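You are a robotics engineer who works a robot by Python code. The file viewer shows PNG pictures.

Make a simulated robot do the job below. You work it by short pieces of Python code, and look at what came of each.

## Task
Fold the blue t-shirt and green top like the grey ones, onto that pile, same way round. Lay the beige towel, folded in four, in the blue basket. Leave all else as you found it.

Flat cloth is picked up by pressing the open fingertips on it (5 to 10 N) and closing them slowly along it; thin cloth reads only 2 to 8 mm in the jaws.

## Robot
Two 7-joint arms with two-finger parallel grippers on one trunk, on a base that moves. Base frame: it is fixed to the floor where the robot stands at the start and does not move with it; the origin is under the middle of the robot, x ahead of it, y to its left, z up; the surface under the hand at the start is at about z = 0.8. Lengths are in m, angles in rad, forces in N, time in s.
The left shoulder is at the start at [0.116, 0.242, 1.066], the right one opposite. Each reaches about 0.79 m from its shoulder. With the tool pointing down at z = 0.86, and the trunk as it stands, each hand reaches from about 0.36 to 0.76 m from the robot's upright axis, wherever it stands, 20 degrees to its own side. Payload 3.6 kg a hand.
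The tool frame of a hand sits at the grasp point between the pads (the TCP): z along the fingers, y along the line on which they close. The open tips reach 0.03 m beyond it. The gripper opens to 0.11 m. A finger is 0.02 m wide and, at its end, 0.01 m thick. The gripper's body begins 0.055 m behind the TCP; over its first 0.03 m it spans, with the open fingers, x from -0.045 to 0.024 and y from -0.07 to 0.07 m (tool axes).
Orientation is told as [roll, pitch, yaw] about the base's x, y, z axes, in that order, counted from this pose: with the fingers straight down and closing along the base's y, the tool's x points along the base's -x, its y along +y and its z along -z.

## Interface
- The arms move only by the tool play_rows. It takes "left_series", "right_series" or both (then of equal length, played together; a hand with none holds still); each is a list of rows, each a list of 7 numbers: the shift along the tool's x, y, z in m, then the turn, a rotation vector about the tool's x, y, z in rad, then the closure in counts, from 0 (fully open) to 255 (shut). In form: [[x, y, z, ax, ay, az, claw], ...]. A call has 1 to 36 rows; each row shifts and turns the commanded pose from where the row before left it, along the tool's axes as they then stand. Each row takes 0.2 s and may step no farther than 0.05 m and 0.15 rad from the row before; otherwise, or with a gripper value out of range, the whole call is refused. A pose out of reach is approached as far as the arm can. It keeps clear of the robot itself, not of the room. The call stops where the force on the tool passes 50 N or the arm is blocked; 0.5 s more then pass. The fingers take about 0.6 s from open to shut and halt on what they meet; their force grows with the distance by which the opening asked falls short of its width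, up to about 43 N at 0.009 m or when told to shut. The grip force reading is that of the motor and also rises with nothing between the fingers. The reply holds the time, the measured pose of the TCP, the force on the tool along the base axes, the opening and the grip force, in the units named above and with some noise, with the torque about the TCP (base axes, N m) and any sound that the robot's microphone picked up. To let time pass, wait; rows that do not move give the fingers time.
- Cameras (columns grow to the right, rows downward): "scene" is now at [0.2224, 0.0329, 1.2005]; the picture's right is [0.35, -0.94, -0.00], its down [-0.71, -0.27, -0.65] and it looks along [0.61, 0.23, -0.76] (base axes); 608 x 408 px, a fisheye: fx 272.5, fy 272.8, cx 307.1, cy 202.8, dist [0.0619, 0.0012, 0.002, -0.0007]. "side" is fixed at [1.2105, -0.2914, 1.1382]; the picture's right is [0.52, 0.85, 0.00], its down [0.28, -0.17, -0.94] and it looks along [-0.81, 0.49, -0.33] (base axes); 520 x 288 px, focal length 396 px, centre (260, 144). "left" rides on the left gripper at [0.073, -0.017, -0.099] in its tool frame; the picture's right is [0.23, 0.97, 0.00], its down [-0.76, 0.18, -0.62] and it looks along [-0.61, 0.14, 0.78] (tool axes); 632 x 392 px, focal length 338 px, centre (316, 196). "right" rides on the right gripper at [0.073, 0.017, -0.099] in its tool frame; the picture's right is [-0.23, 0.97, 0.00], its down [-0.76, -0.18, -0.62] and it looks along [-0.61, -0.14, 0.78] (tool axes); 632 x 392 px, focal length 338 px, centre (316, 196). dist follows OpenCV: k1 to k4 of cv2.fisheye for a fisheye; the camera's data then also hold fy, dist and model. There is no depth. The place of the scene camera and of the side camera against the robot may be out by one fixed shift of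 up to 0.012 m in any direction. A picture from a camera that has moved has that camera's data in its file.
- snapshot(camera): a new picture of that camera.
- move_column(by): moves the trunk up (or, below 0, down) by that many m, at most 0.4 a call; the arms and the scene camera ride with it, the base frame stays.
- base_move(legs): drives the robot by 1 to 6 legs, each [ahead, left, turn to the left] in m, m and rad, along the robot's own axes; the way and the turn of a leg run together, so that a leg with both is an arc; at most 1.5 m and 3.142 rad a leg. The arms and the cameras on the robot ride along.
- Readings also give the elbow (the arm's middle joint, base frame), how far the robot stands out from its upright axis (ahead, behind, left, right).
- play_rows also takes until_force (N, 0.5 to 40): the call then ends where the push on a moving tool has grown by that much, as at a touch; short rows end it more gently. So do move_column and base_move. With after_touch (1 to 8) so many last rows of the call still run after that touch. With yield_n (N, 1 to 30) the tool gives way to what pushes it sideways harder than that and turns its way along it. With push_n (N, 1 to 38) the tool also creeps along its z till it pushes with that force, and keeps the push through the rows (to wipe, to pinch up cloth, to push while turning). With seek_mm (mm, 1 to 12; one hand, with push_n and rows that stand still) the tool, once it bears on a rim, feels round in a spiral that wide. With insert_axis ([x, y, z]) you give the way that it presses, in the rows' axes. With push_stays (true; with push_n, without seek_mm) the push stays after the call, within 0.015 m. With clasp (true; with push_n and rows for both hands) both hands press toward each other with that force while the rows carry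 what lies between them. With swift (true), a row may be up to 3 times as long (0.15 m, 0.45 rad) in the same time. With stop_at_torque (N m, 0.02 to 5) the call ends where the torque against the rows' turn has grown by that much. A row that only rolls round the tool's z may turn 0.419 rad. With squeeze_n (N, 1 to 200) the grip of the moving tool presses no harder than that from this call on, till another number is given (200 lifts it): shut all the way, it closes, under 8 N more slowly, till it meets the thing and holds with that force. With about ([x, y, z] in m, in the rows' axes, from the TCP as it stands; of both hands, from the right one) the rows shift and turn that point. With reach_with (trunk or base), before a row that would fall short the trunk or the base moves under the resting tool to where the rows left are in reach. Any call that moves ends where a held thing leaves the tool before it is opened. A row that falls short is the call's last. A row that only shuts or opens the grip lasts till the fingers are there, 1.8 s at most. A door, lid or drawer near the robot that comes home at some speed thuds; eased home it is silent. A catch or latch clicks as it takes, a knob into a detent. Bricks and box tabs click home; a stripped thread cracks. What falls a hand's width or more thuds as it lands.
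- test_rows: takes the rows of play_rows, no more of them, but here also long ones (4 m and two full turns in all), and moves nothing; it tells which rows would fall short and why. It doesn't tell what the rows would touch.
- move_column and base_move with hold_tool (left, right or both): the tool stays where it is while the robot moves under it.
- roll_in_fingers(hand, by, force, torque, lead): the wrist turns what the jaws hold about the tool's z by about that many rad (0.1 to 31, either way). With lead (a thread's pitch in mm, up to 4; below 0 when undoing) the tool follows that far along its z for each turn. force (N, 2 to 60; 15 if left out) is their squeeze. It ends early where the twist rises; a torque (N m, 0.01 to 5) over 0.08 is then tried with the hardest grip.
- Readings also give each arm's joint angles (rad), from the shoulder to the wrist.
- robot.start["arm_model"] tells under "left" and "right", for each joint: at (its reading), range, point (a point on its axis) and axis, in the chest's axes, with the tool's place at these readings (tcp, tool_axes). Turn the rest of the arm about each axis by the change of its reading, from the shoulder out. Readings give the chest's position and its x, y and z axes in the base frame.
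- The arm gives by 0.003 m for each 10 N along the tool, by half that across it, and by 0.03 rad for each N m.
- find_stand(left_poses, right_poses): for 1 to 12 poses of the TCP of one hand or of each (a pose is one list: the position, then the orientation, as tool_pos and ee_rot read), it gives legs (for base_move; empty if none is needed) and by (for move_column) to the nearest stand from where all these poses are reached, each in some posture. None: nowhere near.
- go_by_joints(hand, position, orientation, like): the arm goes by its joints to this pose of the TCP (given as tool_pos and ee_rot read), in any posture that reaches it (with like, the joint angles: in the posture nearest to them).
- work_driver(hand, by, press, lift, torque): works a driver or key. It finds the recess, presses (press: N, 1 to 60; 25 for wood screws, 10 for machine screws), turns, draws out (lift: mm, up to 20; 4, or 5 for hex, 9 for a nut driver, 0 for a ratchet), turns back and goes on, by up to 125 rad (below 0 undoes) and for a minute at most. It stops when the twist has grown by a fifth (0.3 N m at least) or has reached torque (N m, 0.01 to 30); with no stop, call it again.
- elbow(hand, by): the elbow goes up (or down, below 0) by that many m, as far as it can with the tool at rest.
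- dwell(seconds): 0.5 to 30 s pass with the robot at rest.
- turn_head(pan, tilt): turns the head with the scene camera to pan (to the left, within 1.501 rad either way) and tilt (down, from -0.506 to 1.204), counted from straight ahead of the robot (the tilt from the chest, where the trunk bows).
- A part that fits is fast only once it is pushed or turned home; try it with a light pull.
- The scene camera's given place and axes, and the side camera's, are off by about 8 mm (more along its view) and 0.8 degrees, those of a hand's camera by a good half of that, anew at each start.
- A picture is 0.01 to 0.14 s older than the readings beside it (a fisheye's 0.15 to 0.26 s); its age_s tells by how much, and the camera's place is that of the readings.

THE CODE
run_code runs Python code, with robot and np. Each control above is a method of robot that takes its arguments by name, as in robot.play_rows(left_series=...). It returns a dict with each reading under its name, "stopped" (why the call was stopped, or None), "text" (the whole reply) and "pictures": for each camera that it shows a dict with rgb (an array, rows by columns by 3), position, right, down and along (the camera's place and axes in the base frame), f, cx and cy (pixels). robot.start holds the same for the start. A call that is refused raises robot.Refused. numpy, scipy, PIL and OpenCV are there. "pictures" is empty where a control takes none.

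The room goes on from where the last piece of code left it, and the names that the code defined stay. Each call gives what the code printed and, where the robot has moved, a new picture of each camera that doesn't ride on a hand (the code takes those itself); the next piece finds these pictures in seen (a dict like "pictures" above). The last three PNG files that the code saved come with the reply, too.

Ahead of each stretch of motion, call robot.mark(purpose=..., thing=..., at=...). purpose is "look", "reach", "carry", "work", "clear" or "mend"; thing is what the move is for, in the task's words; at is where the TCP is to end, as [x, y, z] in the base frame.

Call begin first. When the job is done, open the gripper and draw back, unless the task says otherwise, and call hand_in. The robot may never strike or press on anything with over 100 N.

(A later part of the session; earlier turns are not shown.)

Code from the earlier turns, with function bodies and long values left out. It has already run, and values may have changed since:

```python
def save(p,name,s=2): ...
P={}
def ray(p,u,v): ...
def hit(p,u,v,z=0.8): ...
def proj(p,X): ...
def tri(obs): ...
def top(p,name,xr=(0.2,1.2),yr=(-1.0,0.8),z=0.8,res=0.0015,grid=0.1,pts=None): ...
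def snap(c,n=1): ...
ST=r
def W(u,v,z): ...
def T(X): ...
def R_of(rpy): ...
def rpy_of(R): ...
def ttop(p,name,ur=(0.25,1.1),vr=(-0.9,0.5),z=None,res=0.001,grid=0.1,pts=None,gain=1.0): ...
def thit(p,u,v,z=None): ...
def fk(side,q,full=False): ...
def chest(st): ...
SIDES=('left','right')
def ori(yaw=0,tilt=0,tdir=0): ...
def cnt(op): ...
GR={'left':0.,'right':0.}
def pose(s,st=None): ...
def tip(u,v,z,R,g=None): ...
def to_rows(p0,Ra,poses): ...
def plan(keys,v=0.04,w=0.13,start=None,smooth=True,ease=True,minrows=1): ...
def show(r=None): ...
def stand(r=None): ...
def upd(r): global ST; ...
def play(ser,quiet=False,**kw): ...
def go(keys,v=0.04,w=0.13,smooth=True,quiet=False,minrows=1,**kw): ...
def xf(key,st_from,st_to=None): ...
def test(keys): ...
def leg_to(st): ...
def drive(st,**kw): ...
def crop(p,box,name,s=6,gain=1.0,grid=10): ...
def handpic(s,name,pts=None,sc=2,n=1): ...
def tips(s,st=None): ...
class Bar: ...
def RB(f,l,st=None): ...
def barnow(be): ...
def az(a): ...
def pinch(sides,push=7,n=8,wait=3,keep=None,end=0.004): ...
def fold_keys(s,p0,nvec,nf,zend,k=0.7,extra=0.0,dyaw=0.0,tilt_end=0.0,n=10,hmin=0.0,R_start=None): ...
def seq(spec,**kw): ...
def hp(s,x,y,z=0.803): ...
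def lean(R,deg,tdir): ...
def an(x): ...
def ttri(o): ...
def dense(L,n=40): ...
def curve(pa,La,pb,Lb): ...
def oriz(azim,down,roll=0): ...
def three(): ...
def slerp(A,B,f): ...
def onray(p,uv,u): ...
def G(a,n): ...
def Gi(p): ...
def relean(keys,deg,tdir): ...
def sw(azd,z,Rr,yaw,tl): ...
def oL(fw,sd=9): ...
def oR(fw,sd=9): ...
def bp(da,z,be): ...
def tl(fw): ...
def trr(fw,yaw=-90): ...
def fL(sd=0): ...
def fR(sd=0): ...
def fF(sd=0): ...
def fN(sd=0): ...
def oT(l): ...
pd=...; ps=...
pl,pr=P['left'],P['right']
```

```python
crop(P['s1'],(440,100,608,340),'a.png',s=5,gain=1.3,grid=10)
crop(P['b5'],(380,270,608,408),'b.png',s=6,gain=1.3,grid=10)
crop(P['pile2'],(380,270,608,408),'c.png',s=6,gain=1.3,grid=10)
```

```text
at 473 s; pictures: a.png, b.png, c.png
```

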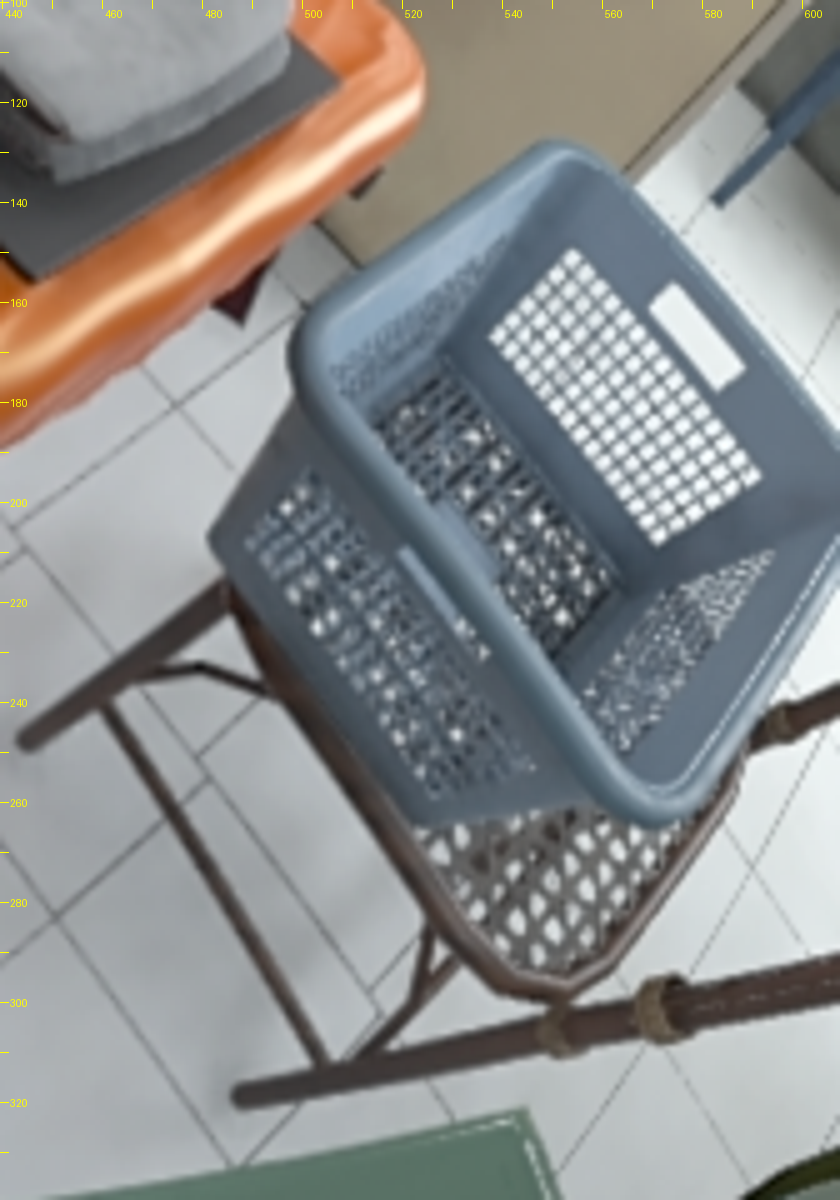

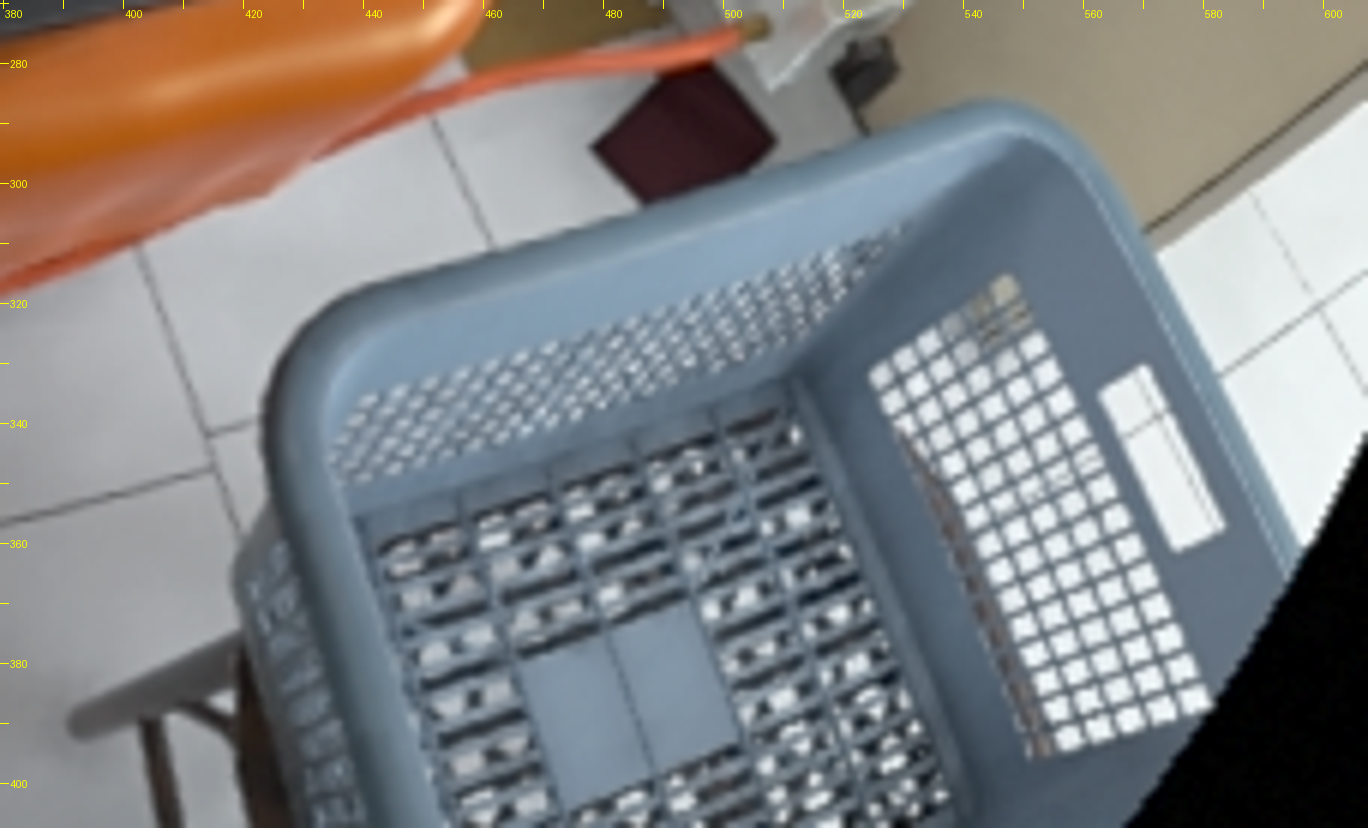

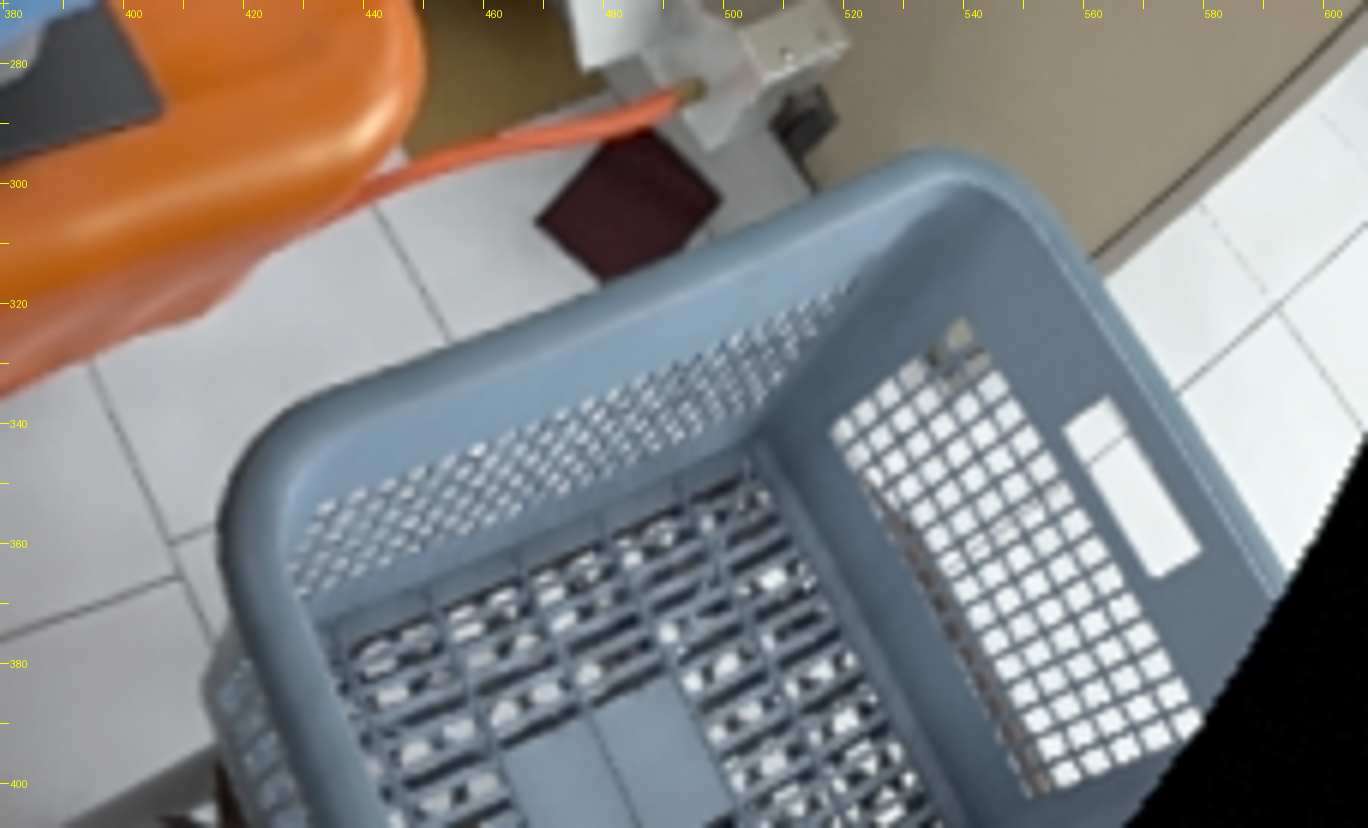

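```python
def c1(X,Y): return (P['s1'],440+X/5-.5,100+Y/5-.5)
def c2(X,Y): return (P['b5'],380+X/6-.5,270+Y/6-.5)
F={'meshTL':((573,250),(1008,272)),'meshBL':((488,335),(866,375)),'meshTR':((762,478),(1213,705)),'meshBR':((658,548),(1030,760)),
'hTL':((672,283),(1145,365)),'hBL':((650,305),(1098,390)),'hTR':((745,368),(1226,528)),'hBR':((718,393),(1178,552)),
'floorFL':((447,355),(793,372)),'botNL':((208,540),(235,578)),'plateFL':((455,505),(695,608)),'plateFR':((505,570),(740,742)),'leg':((22,742),(75,727))}
for k,(a,b) in F.items(): print(k,ttri([c1(*a),c2(*b)]))
for z in (0.45,0.47):
    print(z,[thit(*c1(*a),z) for a in [(447,355),(622,590),(208,540),(420,825)]])
    print(z,[thit(*c2(*a),z) for a in [(793,372),(355,515),(695,608),(740,742),(518,658),(565,808)]])
ttop(P['s1'],'a.png',ur=(-0.3,0.5),vr=(-1.7,-0.9),z=0.66,res=0.001)
ttop(P['b5'],'b.png',ur=(-0.3,0.5),vr=(-1.7,-0.9),z=0.66,res=0.001)
```

```text
meshTL (array([ 0.2506, -1.5019,  0.557 ]), array([0.0021, 0.0021]))
meshBL (array([ 0.2456, -1.482 ,  0.4529]), array([0.0001, 0.0001]))
meshTR (array([ 0.0192, -1.5017,  0.557 ]), array([0.0013, 0.0013]))
meshBR (array([ 0.0246, -1.4765,  0.4554]), array([0.0023, 0.0023]))
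hTL (array([ 0.1782, -1.5136,  0.5973]), array([0.0007, 0.0007]))
hBL (array([ 0.1785, -1.4955,  0.5797]), array([0.0014, 0.0014]))
hTR (array([ 0.0933, -1.51  ,  0.6004]), array([0.0007, 0.0007]))
hBR (array([ 0.0916, -1.5092,  0.5687]), array([0.0014, 0.0014]))
floorFL (array([ 0.2609, -1.4563,  0.4274]), array([0.0047, 0.0047]))
botNL (array([ 0.2651, -1.114 ,  0.4111]), array([0.0027, 0.0027]))
plateFL (array([ 0.1682, -1.3401,  0.4231]), array([0.0038, 0.0038]))
plateFR (array([ 0.101 , -1.3371,  0.4238]), array([0.0003, 0.0003]))
leg (array([ 0.2318, -1.1349,  0.0175]), array([0.0002, 0.0002]))
0.45 [array([ 0.2563, -1.4219,  0.45  ]), array([ 0.0239, -1.4079,  0.45  ]), array([ 0.2669, -1.0785,  0.45  ]), array([ 0.0284, -1.0778,  0.45  ])]
0.45 [array([ 0.263 , -1.4386,  0.45  ]), array([ 0.2706, -1.1644,  0.45  ]), array([ 0.1721, -1.322 ,  0.45  ]), array([ 0.1039, -1.3186,  0.45  ]), array([ 0.182 , -1.2201,  0.45  ]), array([ 0.1093, -1.2177,  0.45  ])]
0.47 [array([ 0.2562, -1.3938,  0.47  ]), array([ 0.0301, -1.3801,  0.47  ]), array([ 0.2665, -1.0598,  0.47  ]), array([ 0.0345, -1.0592,  0.47  ])]
0.47 [array([ 0.2608, -1.4213,  0.47  ]), array([ 0.2682, -1.1543,  0.47  ]), array([ 0.1723, -1.3077,  0.47  ]), array([ 0.1059, -1.3044,  0.47  ]), array([ 0.1819, -1.2085,  0.47  ]), array([ 0.1112, -1.2062,  0.47  ])]
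at 473 s; pictures: a.png, b.png
```

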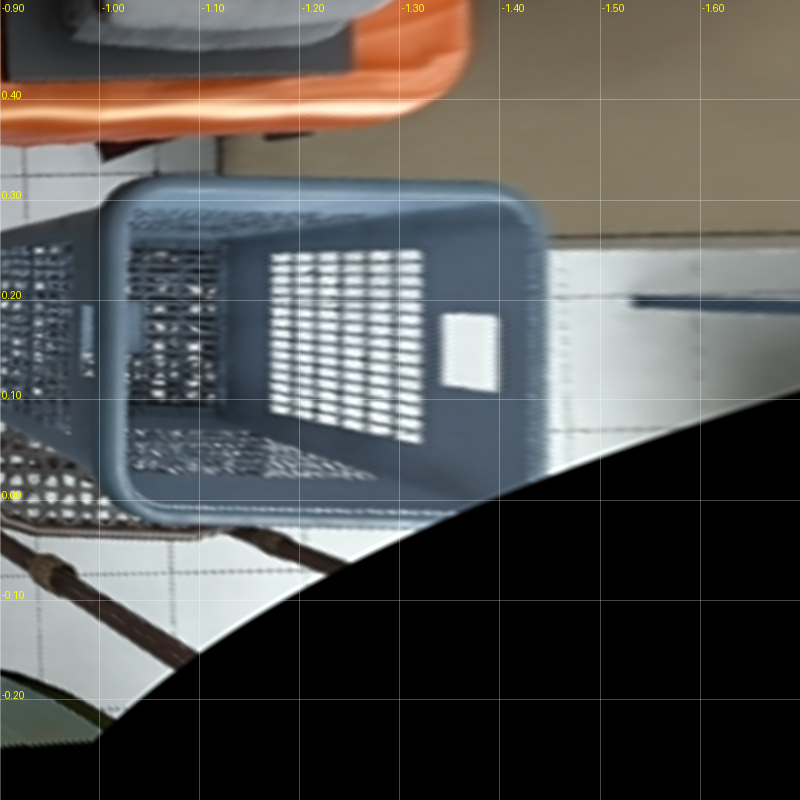

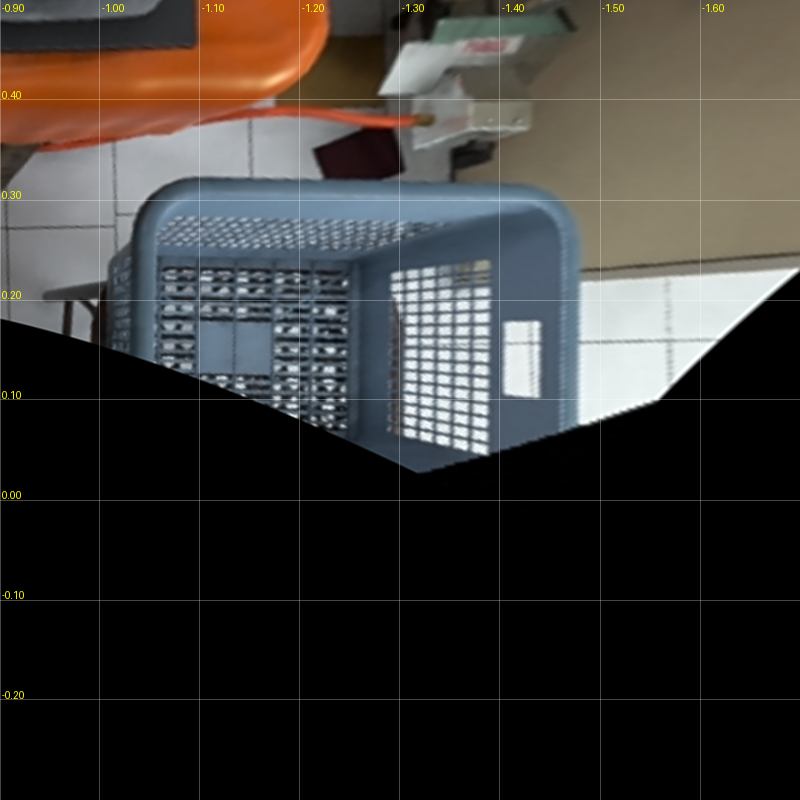

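```python
def kk(v,z,sd,du=0.0):
    return tip(0.503+du,v,z,fN(sd)),tip(0.674+du,v,z,fF(sd))
path=[(-0.052,0.966,5,-0.003),(-0.02,0.948,5,-0.006),(0.04,0.918,5,-0.011),(0.10,0.872,4,-0.016),(0.142,0.833,2,-0.019),(0.160,0.817,0,-0.02)]
K=[kk(*p) for p in path]
keys={'left':[k[0] for k in K],'right':[k[1] for k in K]}
r=test(keys)
if 'every' in r['text']:
    robot.mark(purpose='mend',thing='beige towel',at=[float(x) for x in keys['right'][-1][0]])
    go(keys,v=0.02)
    ps=snap('scene',3); pd=snap('side',3)
    crop(pd,(180,60,420,220),'a.png',s=5,grid=20)
    handpic('left','b.png',n=2); handpic('right','c.png',n=2)
```

```text
every row is in reach
t 476.9 stopped: None base [ 0.089  0.055 -0.134]
  left tcp [0.4796 0.1585 0.8469] tipz 0.8170 zdir [ 0.08 -0.01 -1.  ] yaw -0 F [ 5.7 -0.5  0.7] open 0.0092 grip 40.0 q [ 2.09  0.55 -1.92  2.33  1.93 -1.52  2.22]
  right tcp [0.6571 0.1588 0.8459] tipz 0.8160 zdir [-0.07 -0.   -1.  ] yaw 180 F [-4.9 -1.1  0.8] open 0.0109 grip 39.6 q [ 1.77 -0.28 -1.53  0.76 -2.24  1.95  0.41]
  > left joints allow a turn about the tool's z of: [5.76, -0.873]
  > right joints allow a turn about the tool's z of: [2.793, -3.491]
at 477 s; pictures: scene, side, a.png, b.png, c.png
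```

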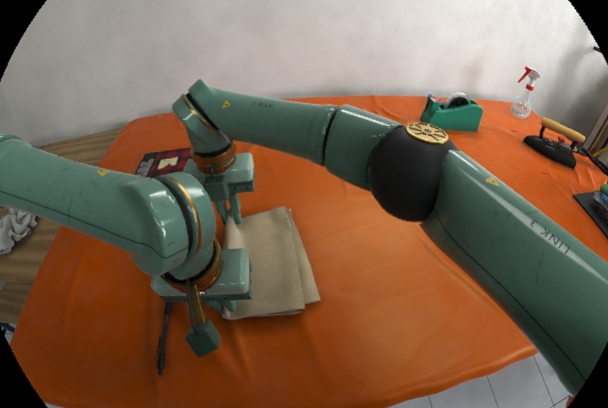

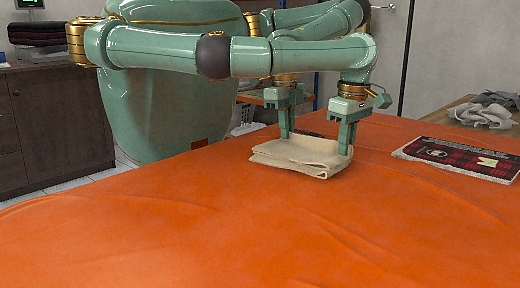

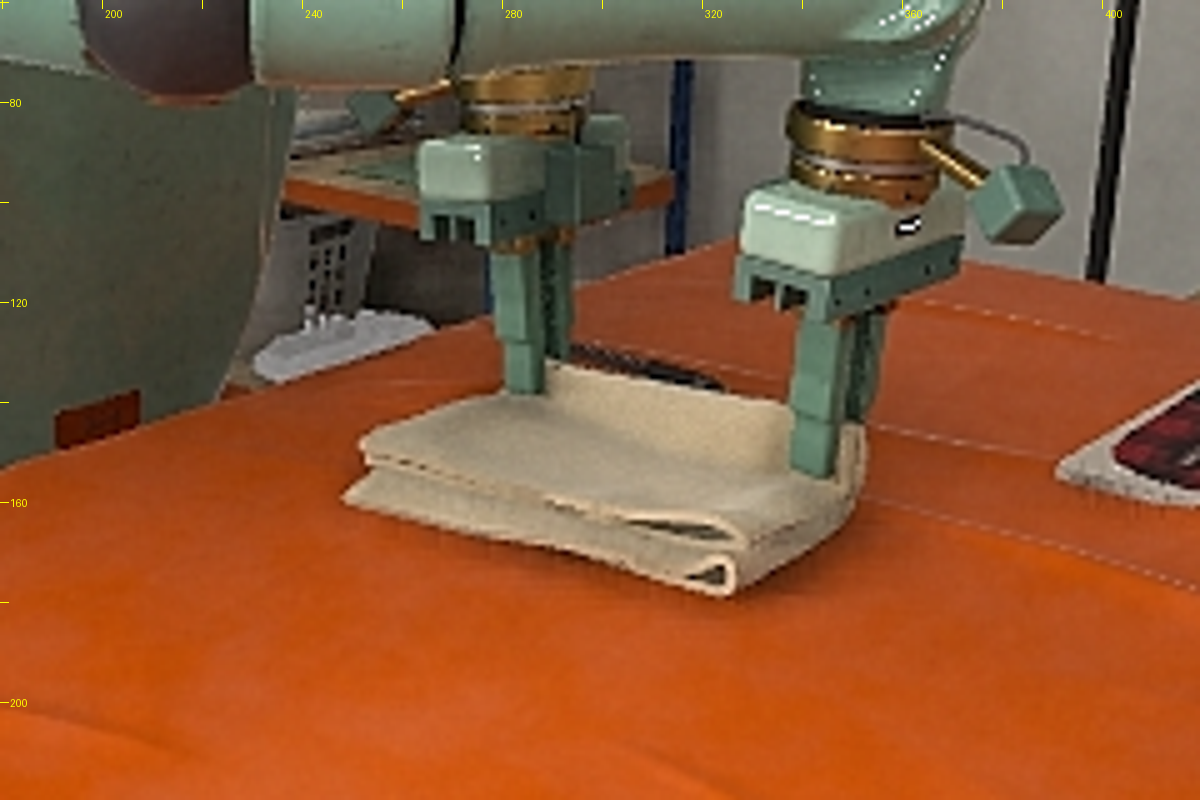

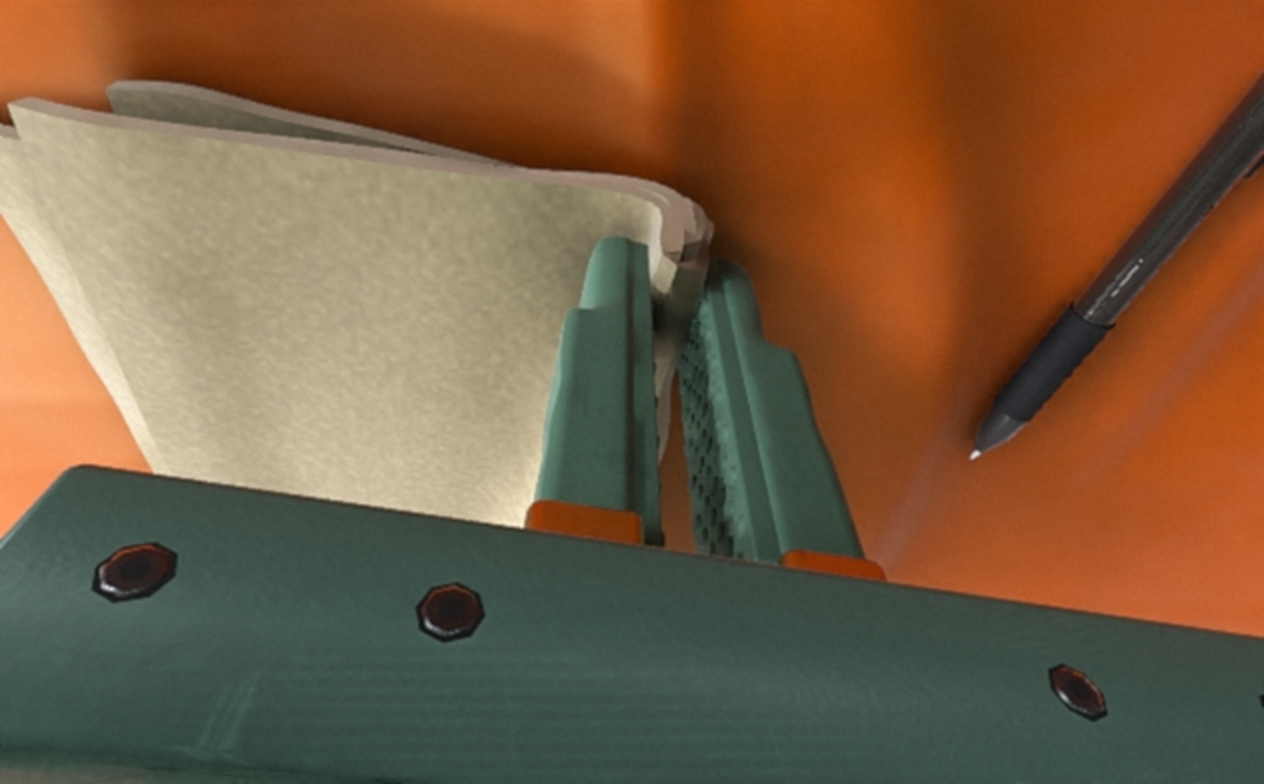

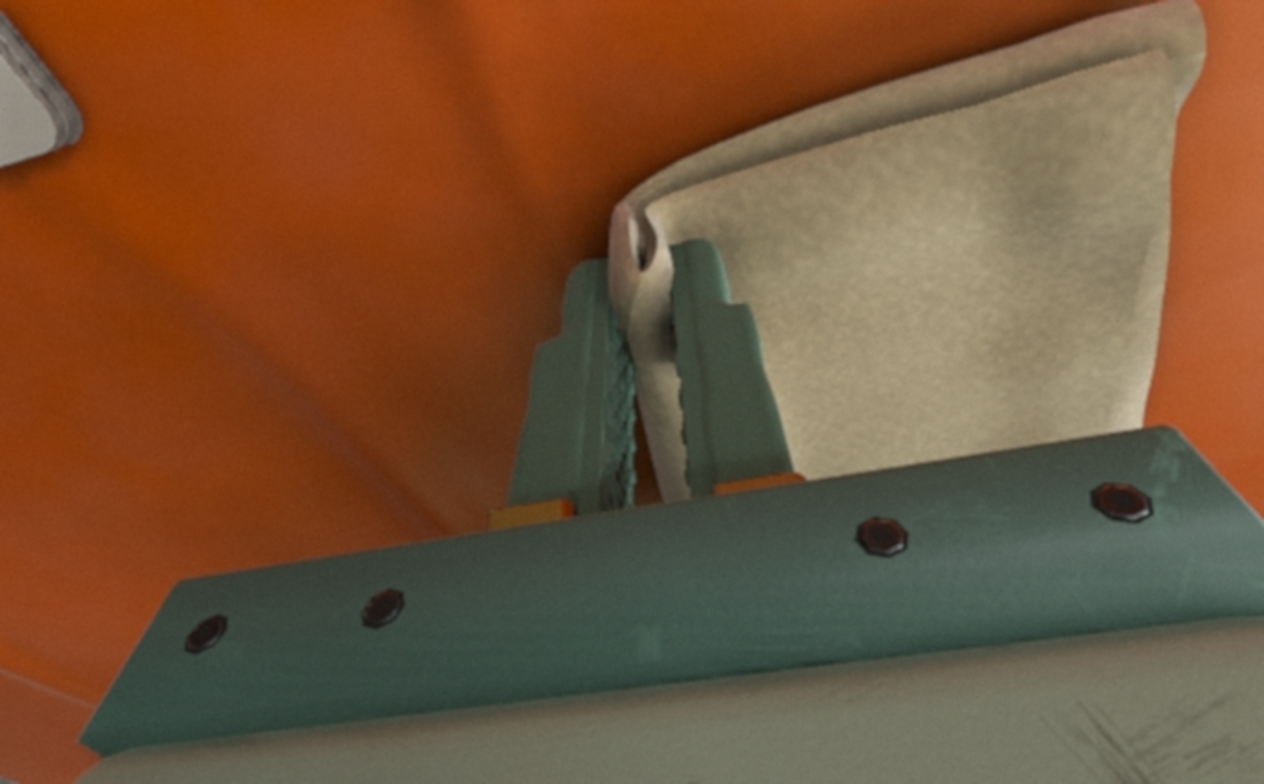

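```python
def k2(v,z,op,ul=0.483,ur=0.654):
    return tip(ul,v,z,fN(0),cnt(op)),tip(ur,v,z,fF(0),cnt(op))
rel=[k2(0.162,0.818,0.02,0.484,0.653),k2(0.168,0.821,0.036,0.484,0.653),k2(0.174,0.826,0.046,0.484,0.653),k2(0.177,0.838,0.052,0.484,0.653),k2(0.178,0.86,0.054,0.484,0.653)]
RG=lean(ori(-270,0,0),5,180)
Lk=[k[0] for k in rel]; Rk=[k[1] for k in rel]
st0={'left':Lk[-1][:2],'right':Rk[-1][:2]}
keys={'left':[tip(0.482,0.20,0.905,fN(0),cnt(0.054)),tip(0.49,0.305,0.99,ori(0,0,0),cnt(0.054))],
      'right':[tip(0.658,0.155,0.885,lean(ori(-200,0,0),4,180),cnt(0.054)),tip(0.668,0.095,0.885,RG,cnt(0.054))]}
r=test({'left':Lk+keys['left'],'right':Rk+keys['right']})
if 'every' in r['text']:
    g0=dict(GR); GR['left']=GR['right']=cnt(0.054)
    ser2,_=plan(keys,0.035,0.14,start=st0); GR.update(g0)
    ser={s+'_series':to_rows(*pose(s),{'left':Lk,'right':Rk}[s])+ser2[s+'_series'] for s in SIDES}
    robot.mark(purpose='clear',thing='beige towel',at=[float(x) for x in keys['right'][-1][0]])
    play(ser)
    ps=snap('scene',3); pd=snap('side',3)
    crop(pd,(200,60,420,220),'a.png',s=5,grid=20)
    handpic('right','b.png',n=2); ttop(ps,'c.png',ur=(0.35,0.85),vr=(-0.15,0.35),res=0.0006,z=0.815,grid=0.05)
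```

```text
every row is in reach
t 481.0 stopped: None base [ 0.089  0.055 -0.134]
  left tcp [0.4895 0.3061 1.0191] tipz 0.9891 zdir [-0.01  0.   -1.  ] yaw 0 F [ 0.2 -0.6  0.2] open 0.0523 grip 0.0 q [ 2.59  1.06 -1.87  2.23  2.74 -2.01  1.81]
  right tcp [0.6727 0.0961 0.9145] tipz 0.8846 zdir [-0.08  0.   -1.  ] yaw 90 F [-0.  -0.2  0.6] open 0.0549 grip 0.0 q [ 1.82 -0.08 -1.36  0.96 -2.43  2.22  1.83]
  > left joints allow a turn about the tool's z of: [5.061, -1.396]
  > right joints allow a turn about the tool's z of: [1.396, -4.887]
at 481 s; pictures: scene, side, a.png, b.png, c.png
```

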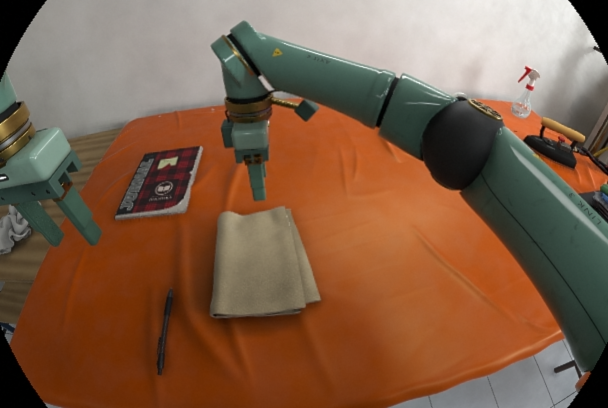

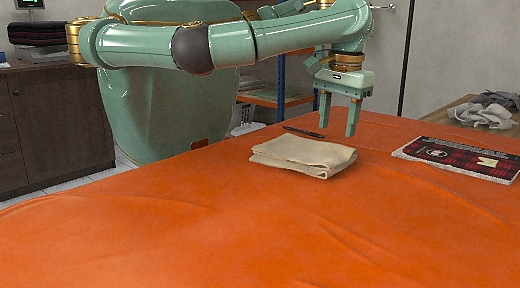

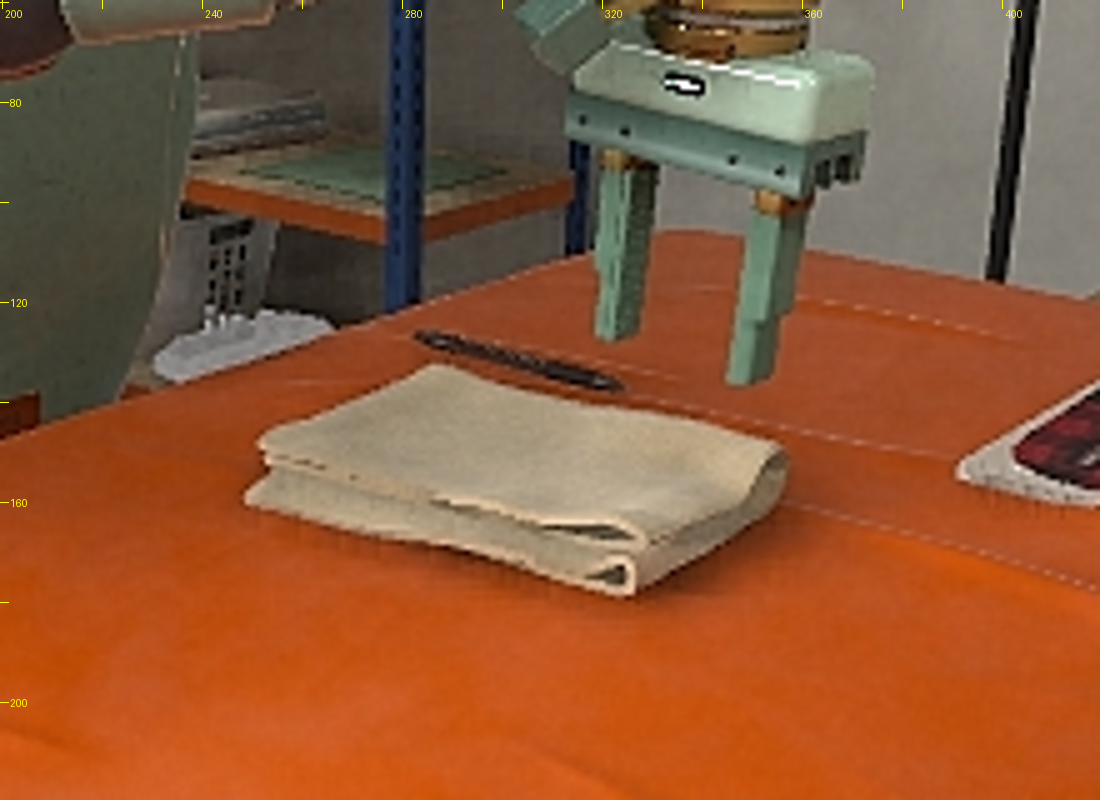

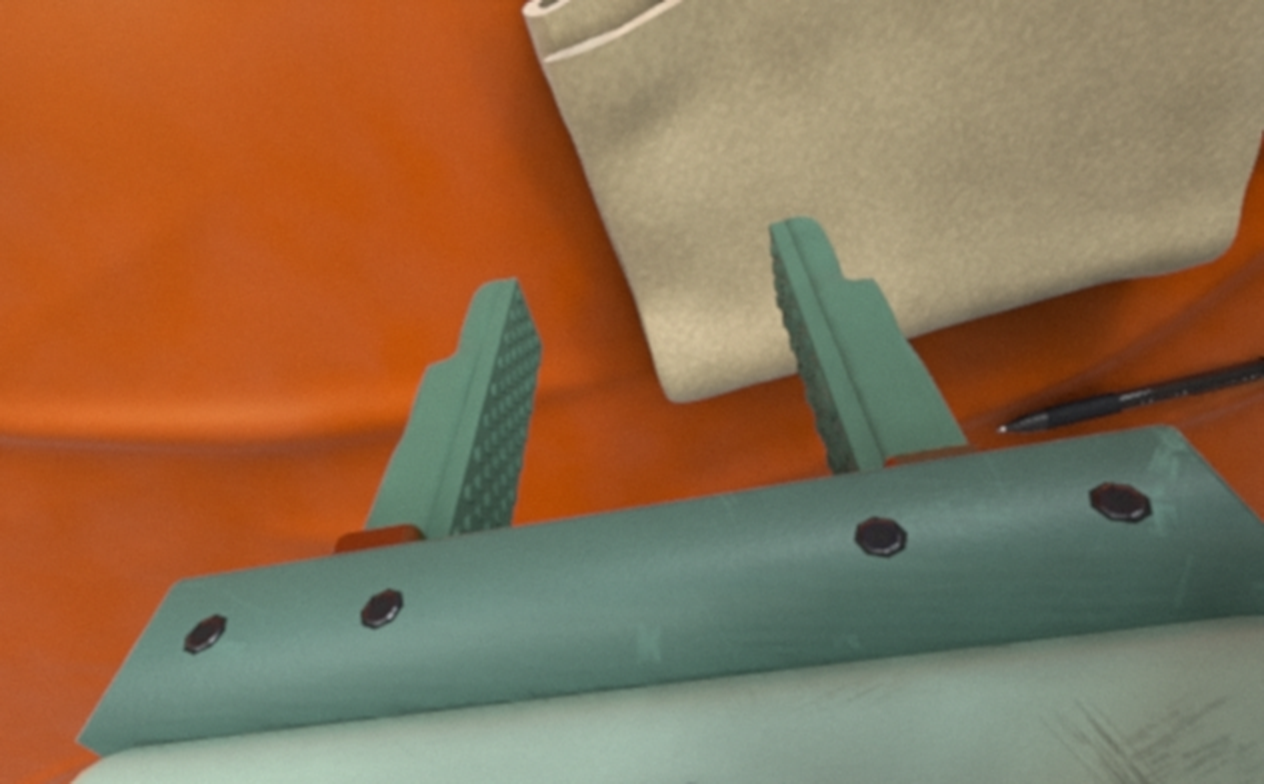

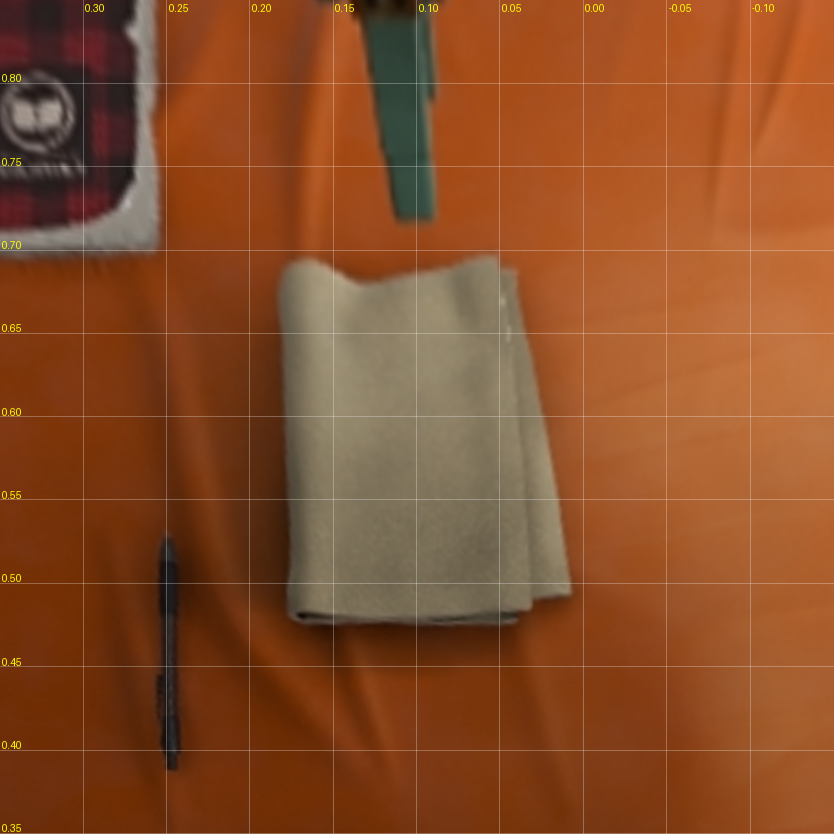

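```python
pr=P['right']; P['tw_laid']=ps; P['tw_laid_s']=pd
print('upper',ttri([(pr,546/2,60/2),(pd,200+642/5-.5,60+540/5-.5)]))
print('lower',ttri([(pr,525/2,10/2),(pd,200+634/5-.5,60+572/5-.5)]))
print('crease',ttri([(pr,668/2,395/2),(pd,200+787/5-.5,60+462/5-.5)]))
for z in (0.81,0.82,0.83): print(z,[hp('right',*a,z) for a in [(546,60),(580,160),(608,225),(640,320),(668,395),(900,337),(1228,255)]])
```

```text
upper (array([0.6781, 0.0575, 0.8267]), array([0.0007, 0.0007]))
lower (array([0.681 , 0.0474, 0.8163]), array([0.0001, 0.0001]))
crease (array([0.6717, 0.1738, 0.8274]), array([0.0021, 0.0021]))
0.81 [array([0.68  , 0.0609, 0.81  ]), array([0.6786, 0.0897, 0.81  ]), array([0.6757, 0.112 , 0.81  ]), array([0.6739, 0.1494, 0.81  ]), array([0.6711, 0.1854, 0.81  ]), array([0.5815, 0.1843, 0.81  ]), array([0.4633, 0.183 , 0.81  ])]
0.82 [array([0.6792, 0.059 , 0.82  ]), array([0.6779, 0.0864, 0.82  ]), array([0.6752, 0.1076, 0.82  ]), array([0.6734, 0.1432, 0.82  ]), array([0.6707, 0.1774, 0.82  ]), array([0.5855, 0.1764, 0.82  ]), array([0.4732, 0.1751, 0.82  ])]
0.83 [array([0.6784, 0.0572, 0.83  ]), array([0.6772, 0.0831, 0.83  ]), array([0.6746, 0.1032, 0.83  ]), array([0.6729, 0.1371, 0.83  ]), array([0.6704, 0.1695, 0.83  ]), array([0.5896, 0.1685, 0.83  ]), array([0.483 , 0.1673, 0.83  ])]
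at 481 s; pictures: none, as the robot has not moved
```

```python
RG=lean(ori(-266,0,0),5,184)
g=cnt(0.052)
keys={'right':[tip(0.673,0.106,0.84,RG,g),tip(0.673,0.107,0.812,RG,g)]}
r=test(keys)
if 'every' in r['text']:
    robot.mark(purpose='reach',thing='beige towel',at=[float(x) for x in keys['right'][-1][0]])
    go(keys,v=0.02)
    handpic('right','a.png',n=1)
    print(tips('right'))
```

```text
every row is in reach
t 482.4 stopped: None base [ 0.089  0.055 -0.134]
  left tcp [0.4892 0.306  1.0192] tipz 0.9892 zdir [-0.01  0.   -1.  ] yaw 0 F [ 0.2 -0.5  0.1] open 0.0523 grip 0.0 q [ 2.59  1.06 -1.87  2.23  2.74 -2.01  1.81]
  right tcp [0.6758 0.1068 0.8424] tipz 0.8125 zdir [-0.09 -0.   -1.  ] yaw 94 F [ 0.1 -0.4  0.5] open 0.0519 grip 0.0 q [ 1.7  -0.13 -1.39  0.88 -2.44  2.07  1.78]
  > right joints allow a turn about the tool's z of: [1.396, -4.887]
[0.6731 0.1068 0.8125]
at 482 s; pictures: scene, side, a.png
```

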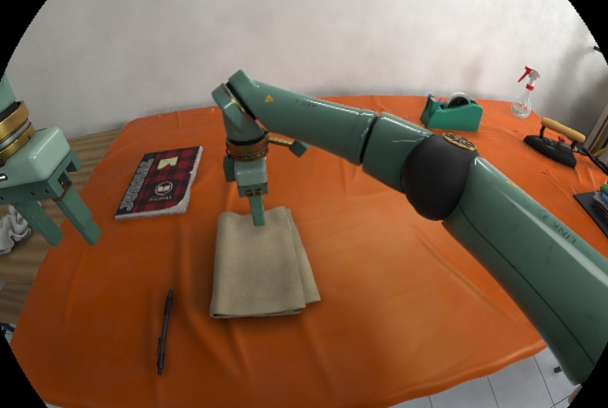

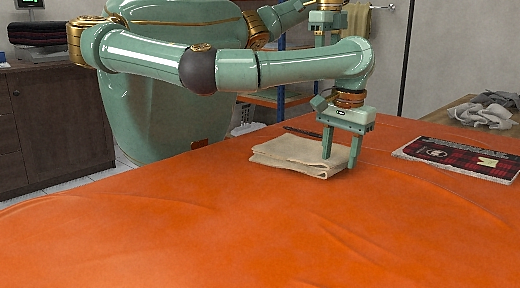

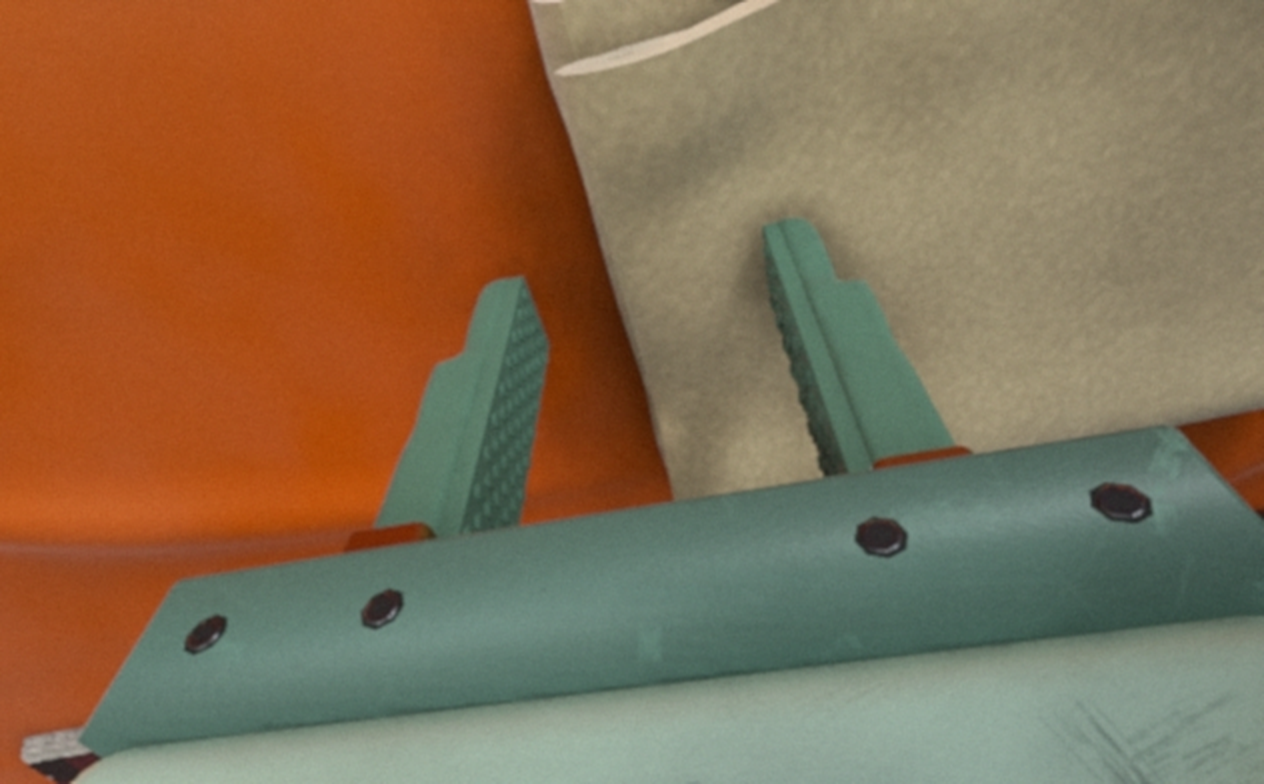

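```python
robot.mark(purpose='reach',thing='beige towel',at=[float(x) for x in tip(0.652,0.106,0.807,RG)[0]])
pinch(['right'],push=8,n=8,wait=3,keep={'right':+1},end=0.008)
print(tips('right'))
pd=snap('side',3); crop(pd,(230,90,390,200),'b.png',s=7,grid=20)
handpic('right','a.png',n=2)
```

```text
t 485.0 stopped: None base [ 0.089  0.055 -0.134]
  left tcp [0.4882 0.3065 1.019 ] tipz 0.9890 zdir [-0.01  0.   -1.  ] yaw 0 F [ 0.2 -0.4  0.1] open 0.0523 grip 0.1 q [ 2.59  1.06 -1.87  2.23  2.74 -2.01  1.81]
  right tcp [0.6523 0.1064 0.8382] tipz 0.8083 zdir [-0.08 -0.   -1.  ] yaw 94 F [ 1.6  2.3 10. ] open 0.0074 grip 25.0 q [ 1.67 -0.07 -1.39  1.06 -2.46  2.08  1.89]
  > right joints allow a turn about the tool's z of: [1.222, -5.061]
[0.6498 0.1063 0.8083]
at 485 s; pictures: scene, side, b.png, a.png
```

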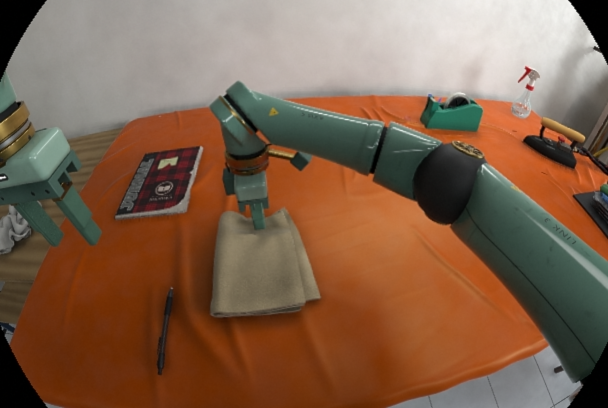

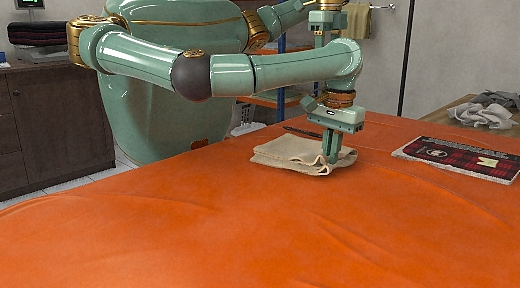

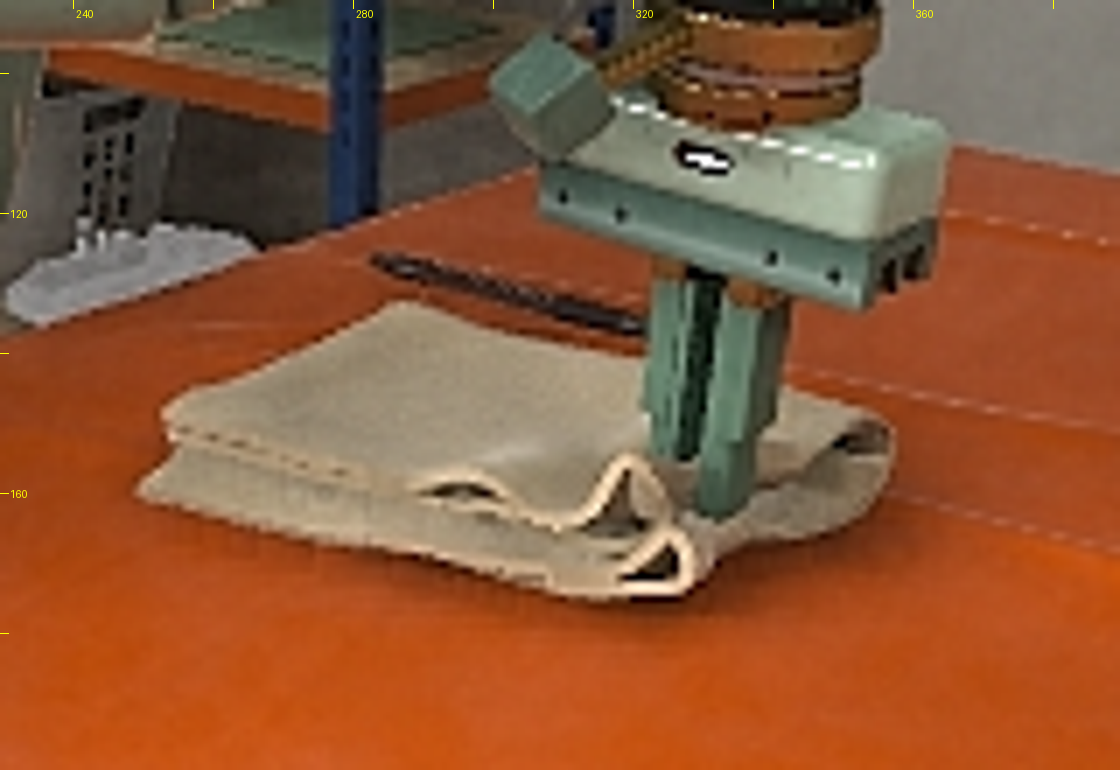

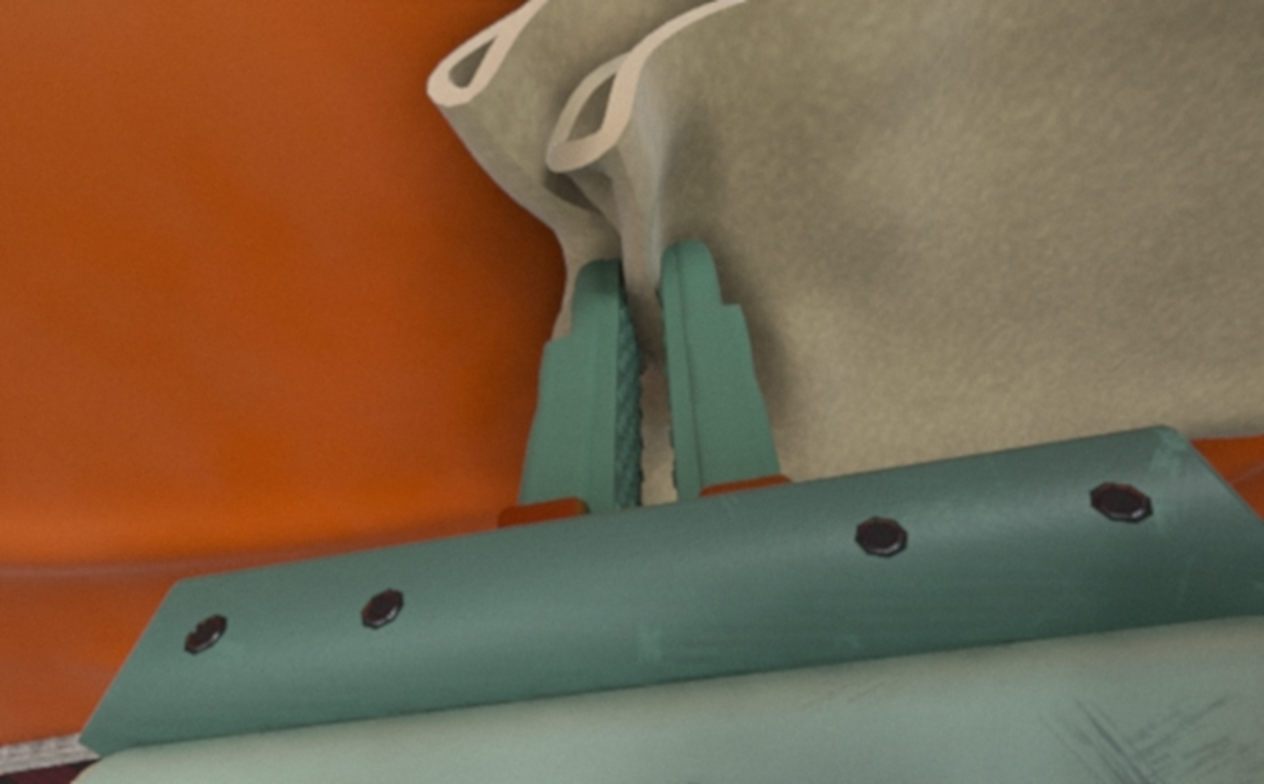

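```python
keys={'right':[tip(0.647,0.106,0.838,RG,255)]}
robot.mark(purpose='carry',thing='beige towel',at=[float(x) for x in keys['right'][-1][0]])
go(keys,v=0.012)
pd=snap('side',3); crop(pd,(230,90,390,200),'b.png',s=7,grid=20)
handpic('right','a.png',n=2)
```

```text
t 486.2 stopped: None base [ 0.089  0.055 -0.134]
  left tcp [0.4889 0.306  1.0194] tipz 0.9894 zdir [-0.01  0.   -1.  ] yaw 0 F [ 0.1 -0.3  0.1] open 0.0523 grip 0.0 q [ 2.59  1.06 -1.87  2.23  2.74 -2.01  1.81]
  right tcp [0.6492 0.1053 0.8644] tipz 0.8345 zdir [-0.09 -0.01 -1.  ] yaw 94 F [-0.  -0.5  0.2] open 0.0072 grip 24.2 q [ 1.72 -0.06 -1.39  1.09 -2.44  2.13  1.9 ]
  > right joints allow a turn about the tool's z of: [1.222, -5.061]
at 486 s; pictures: scene, side, b.png, a.png
```

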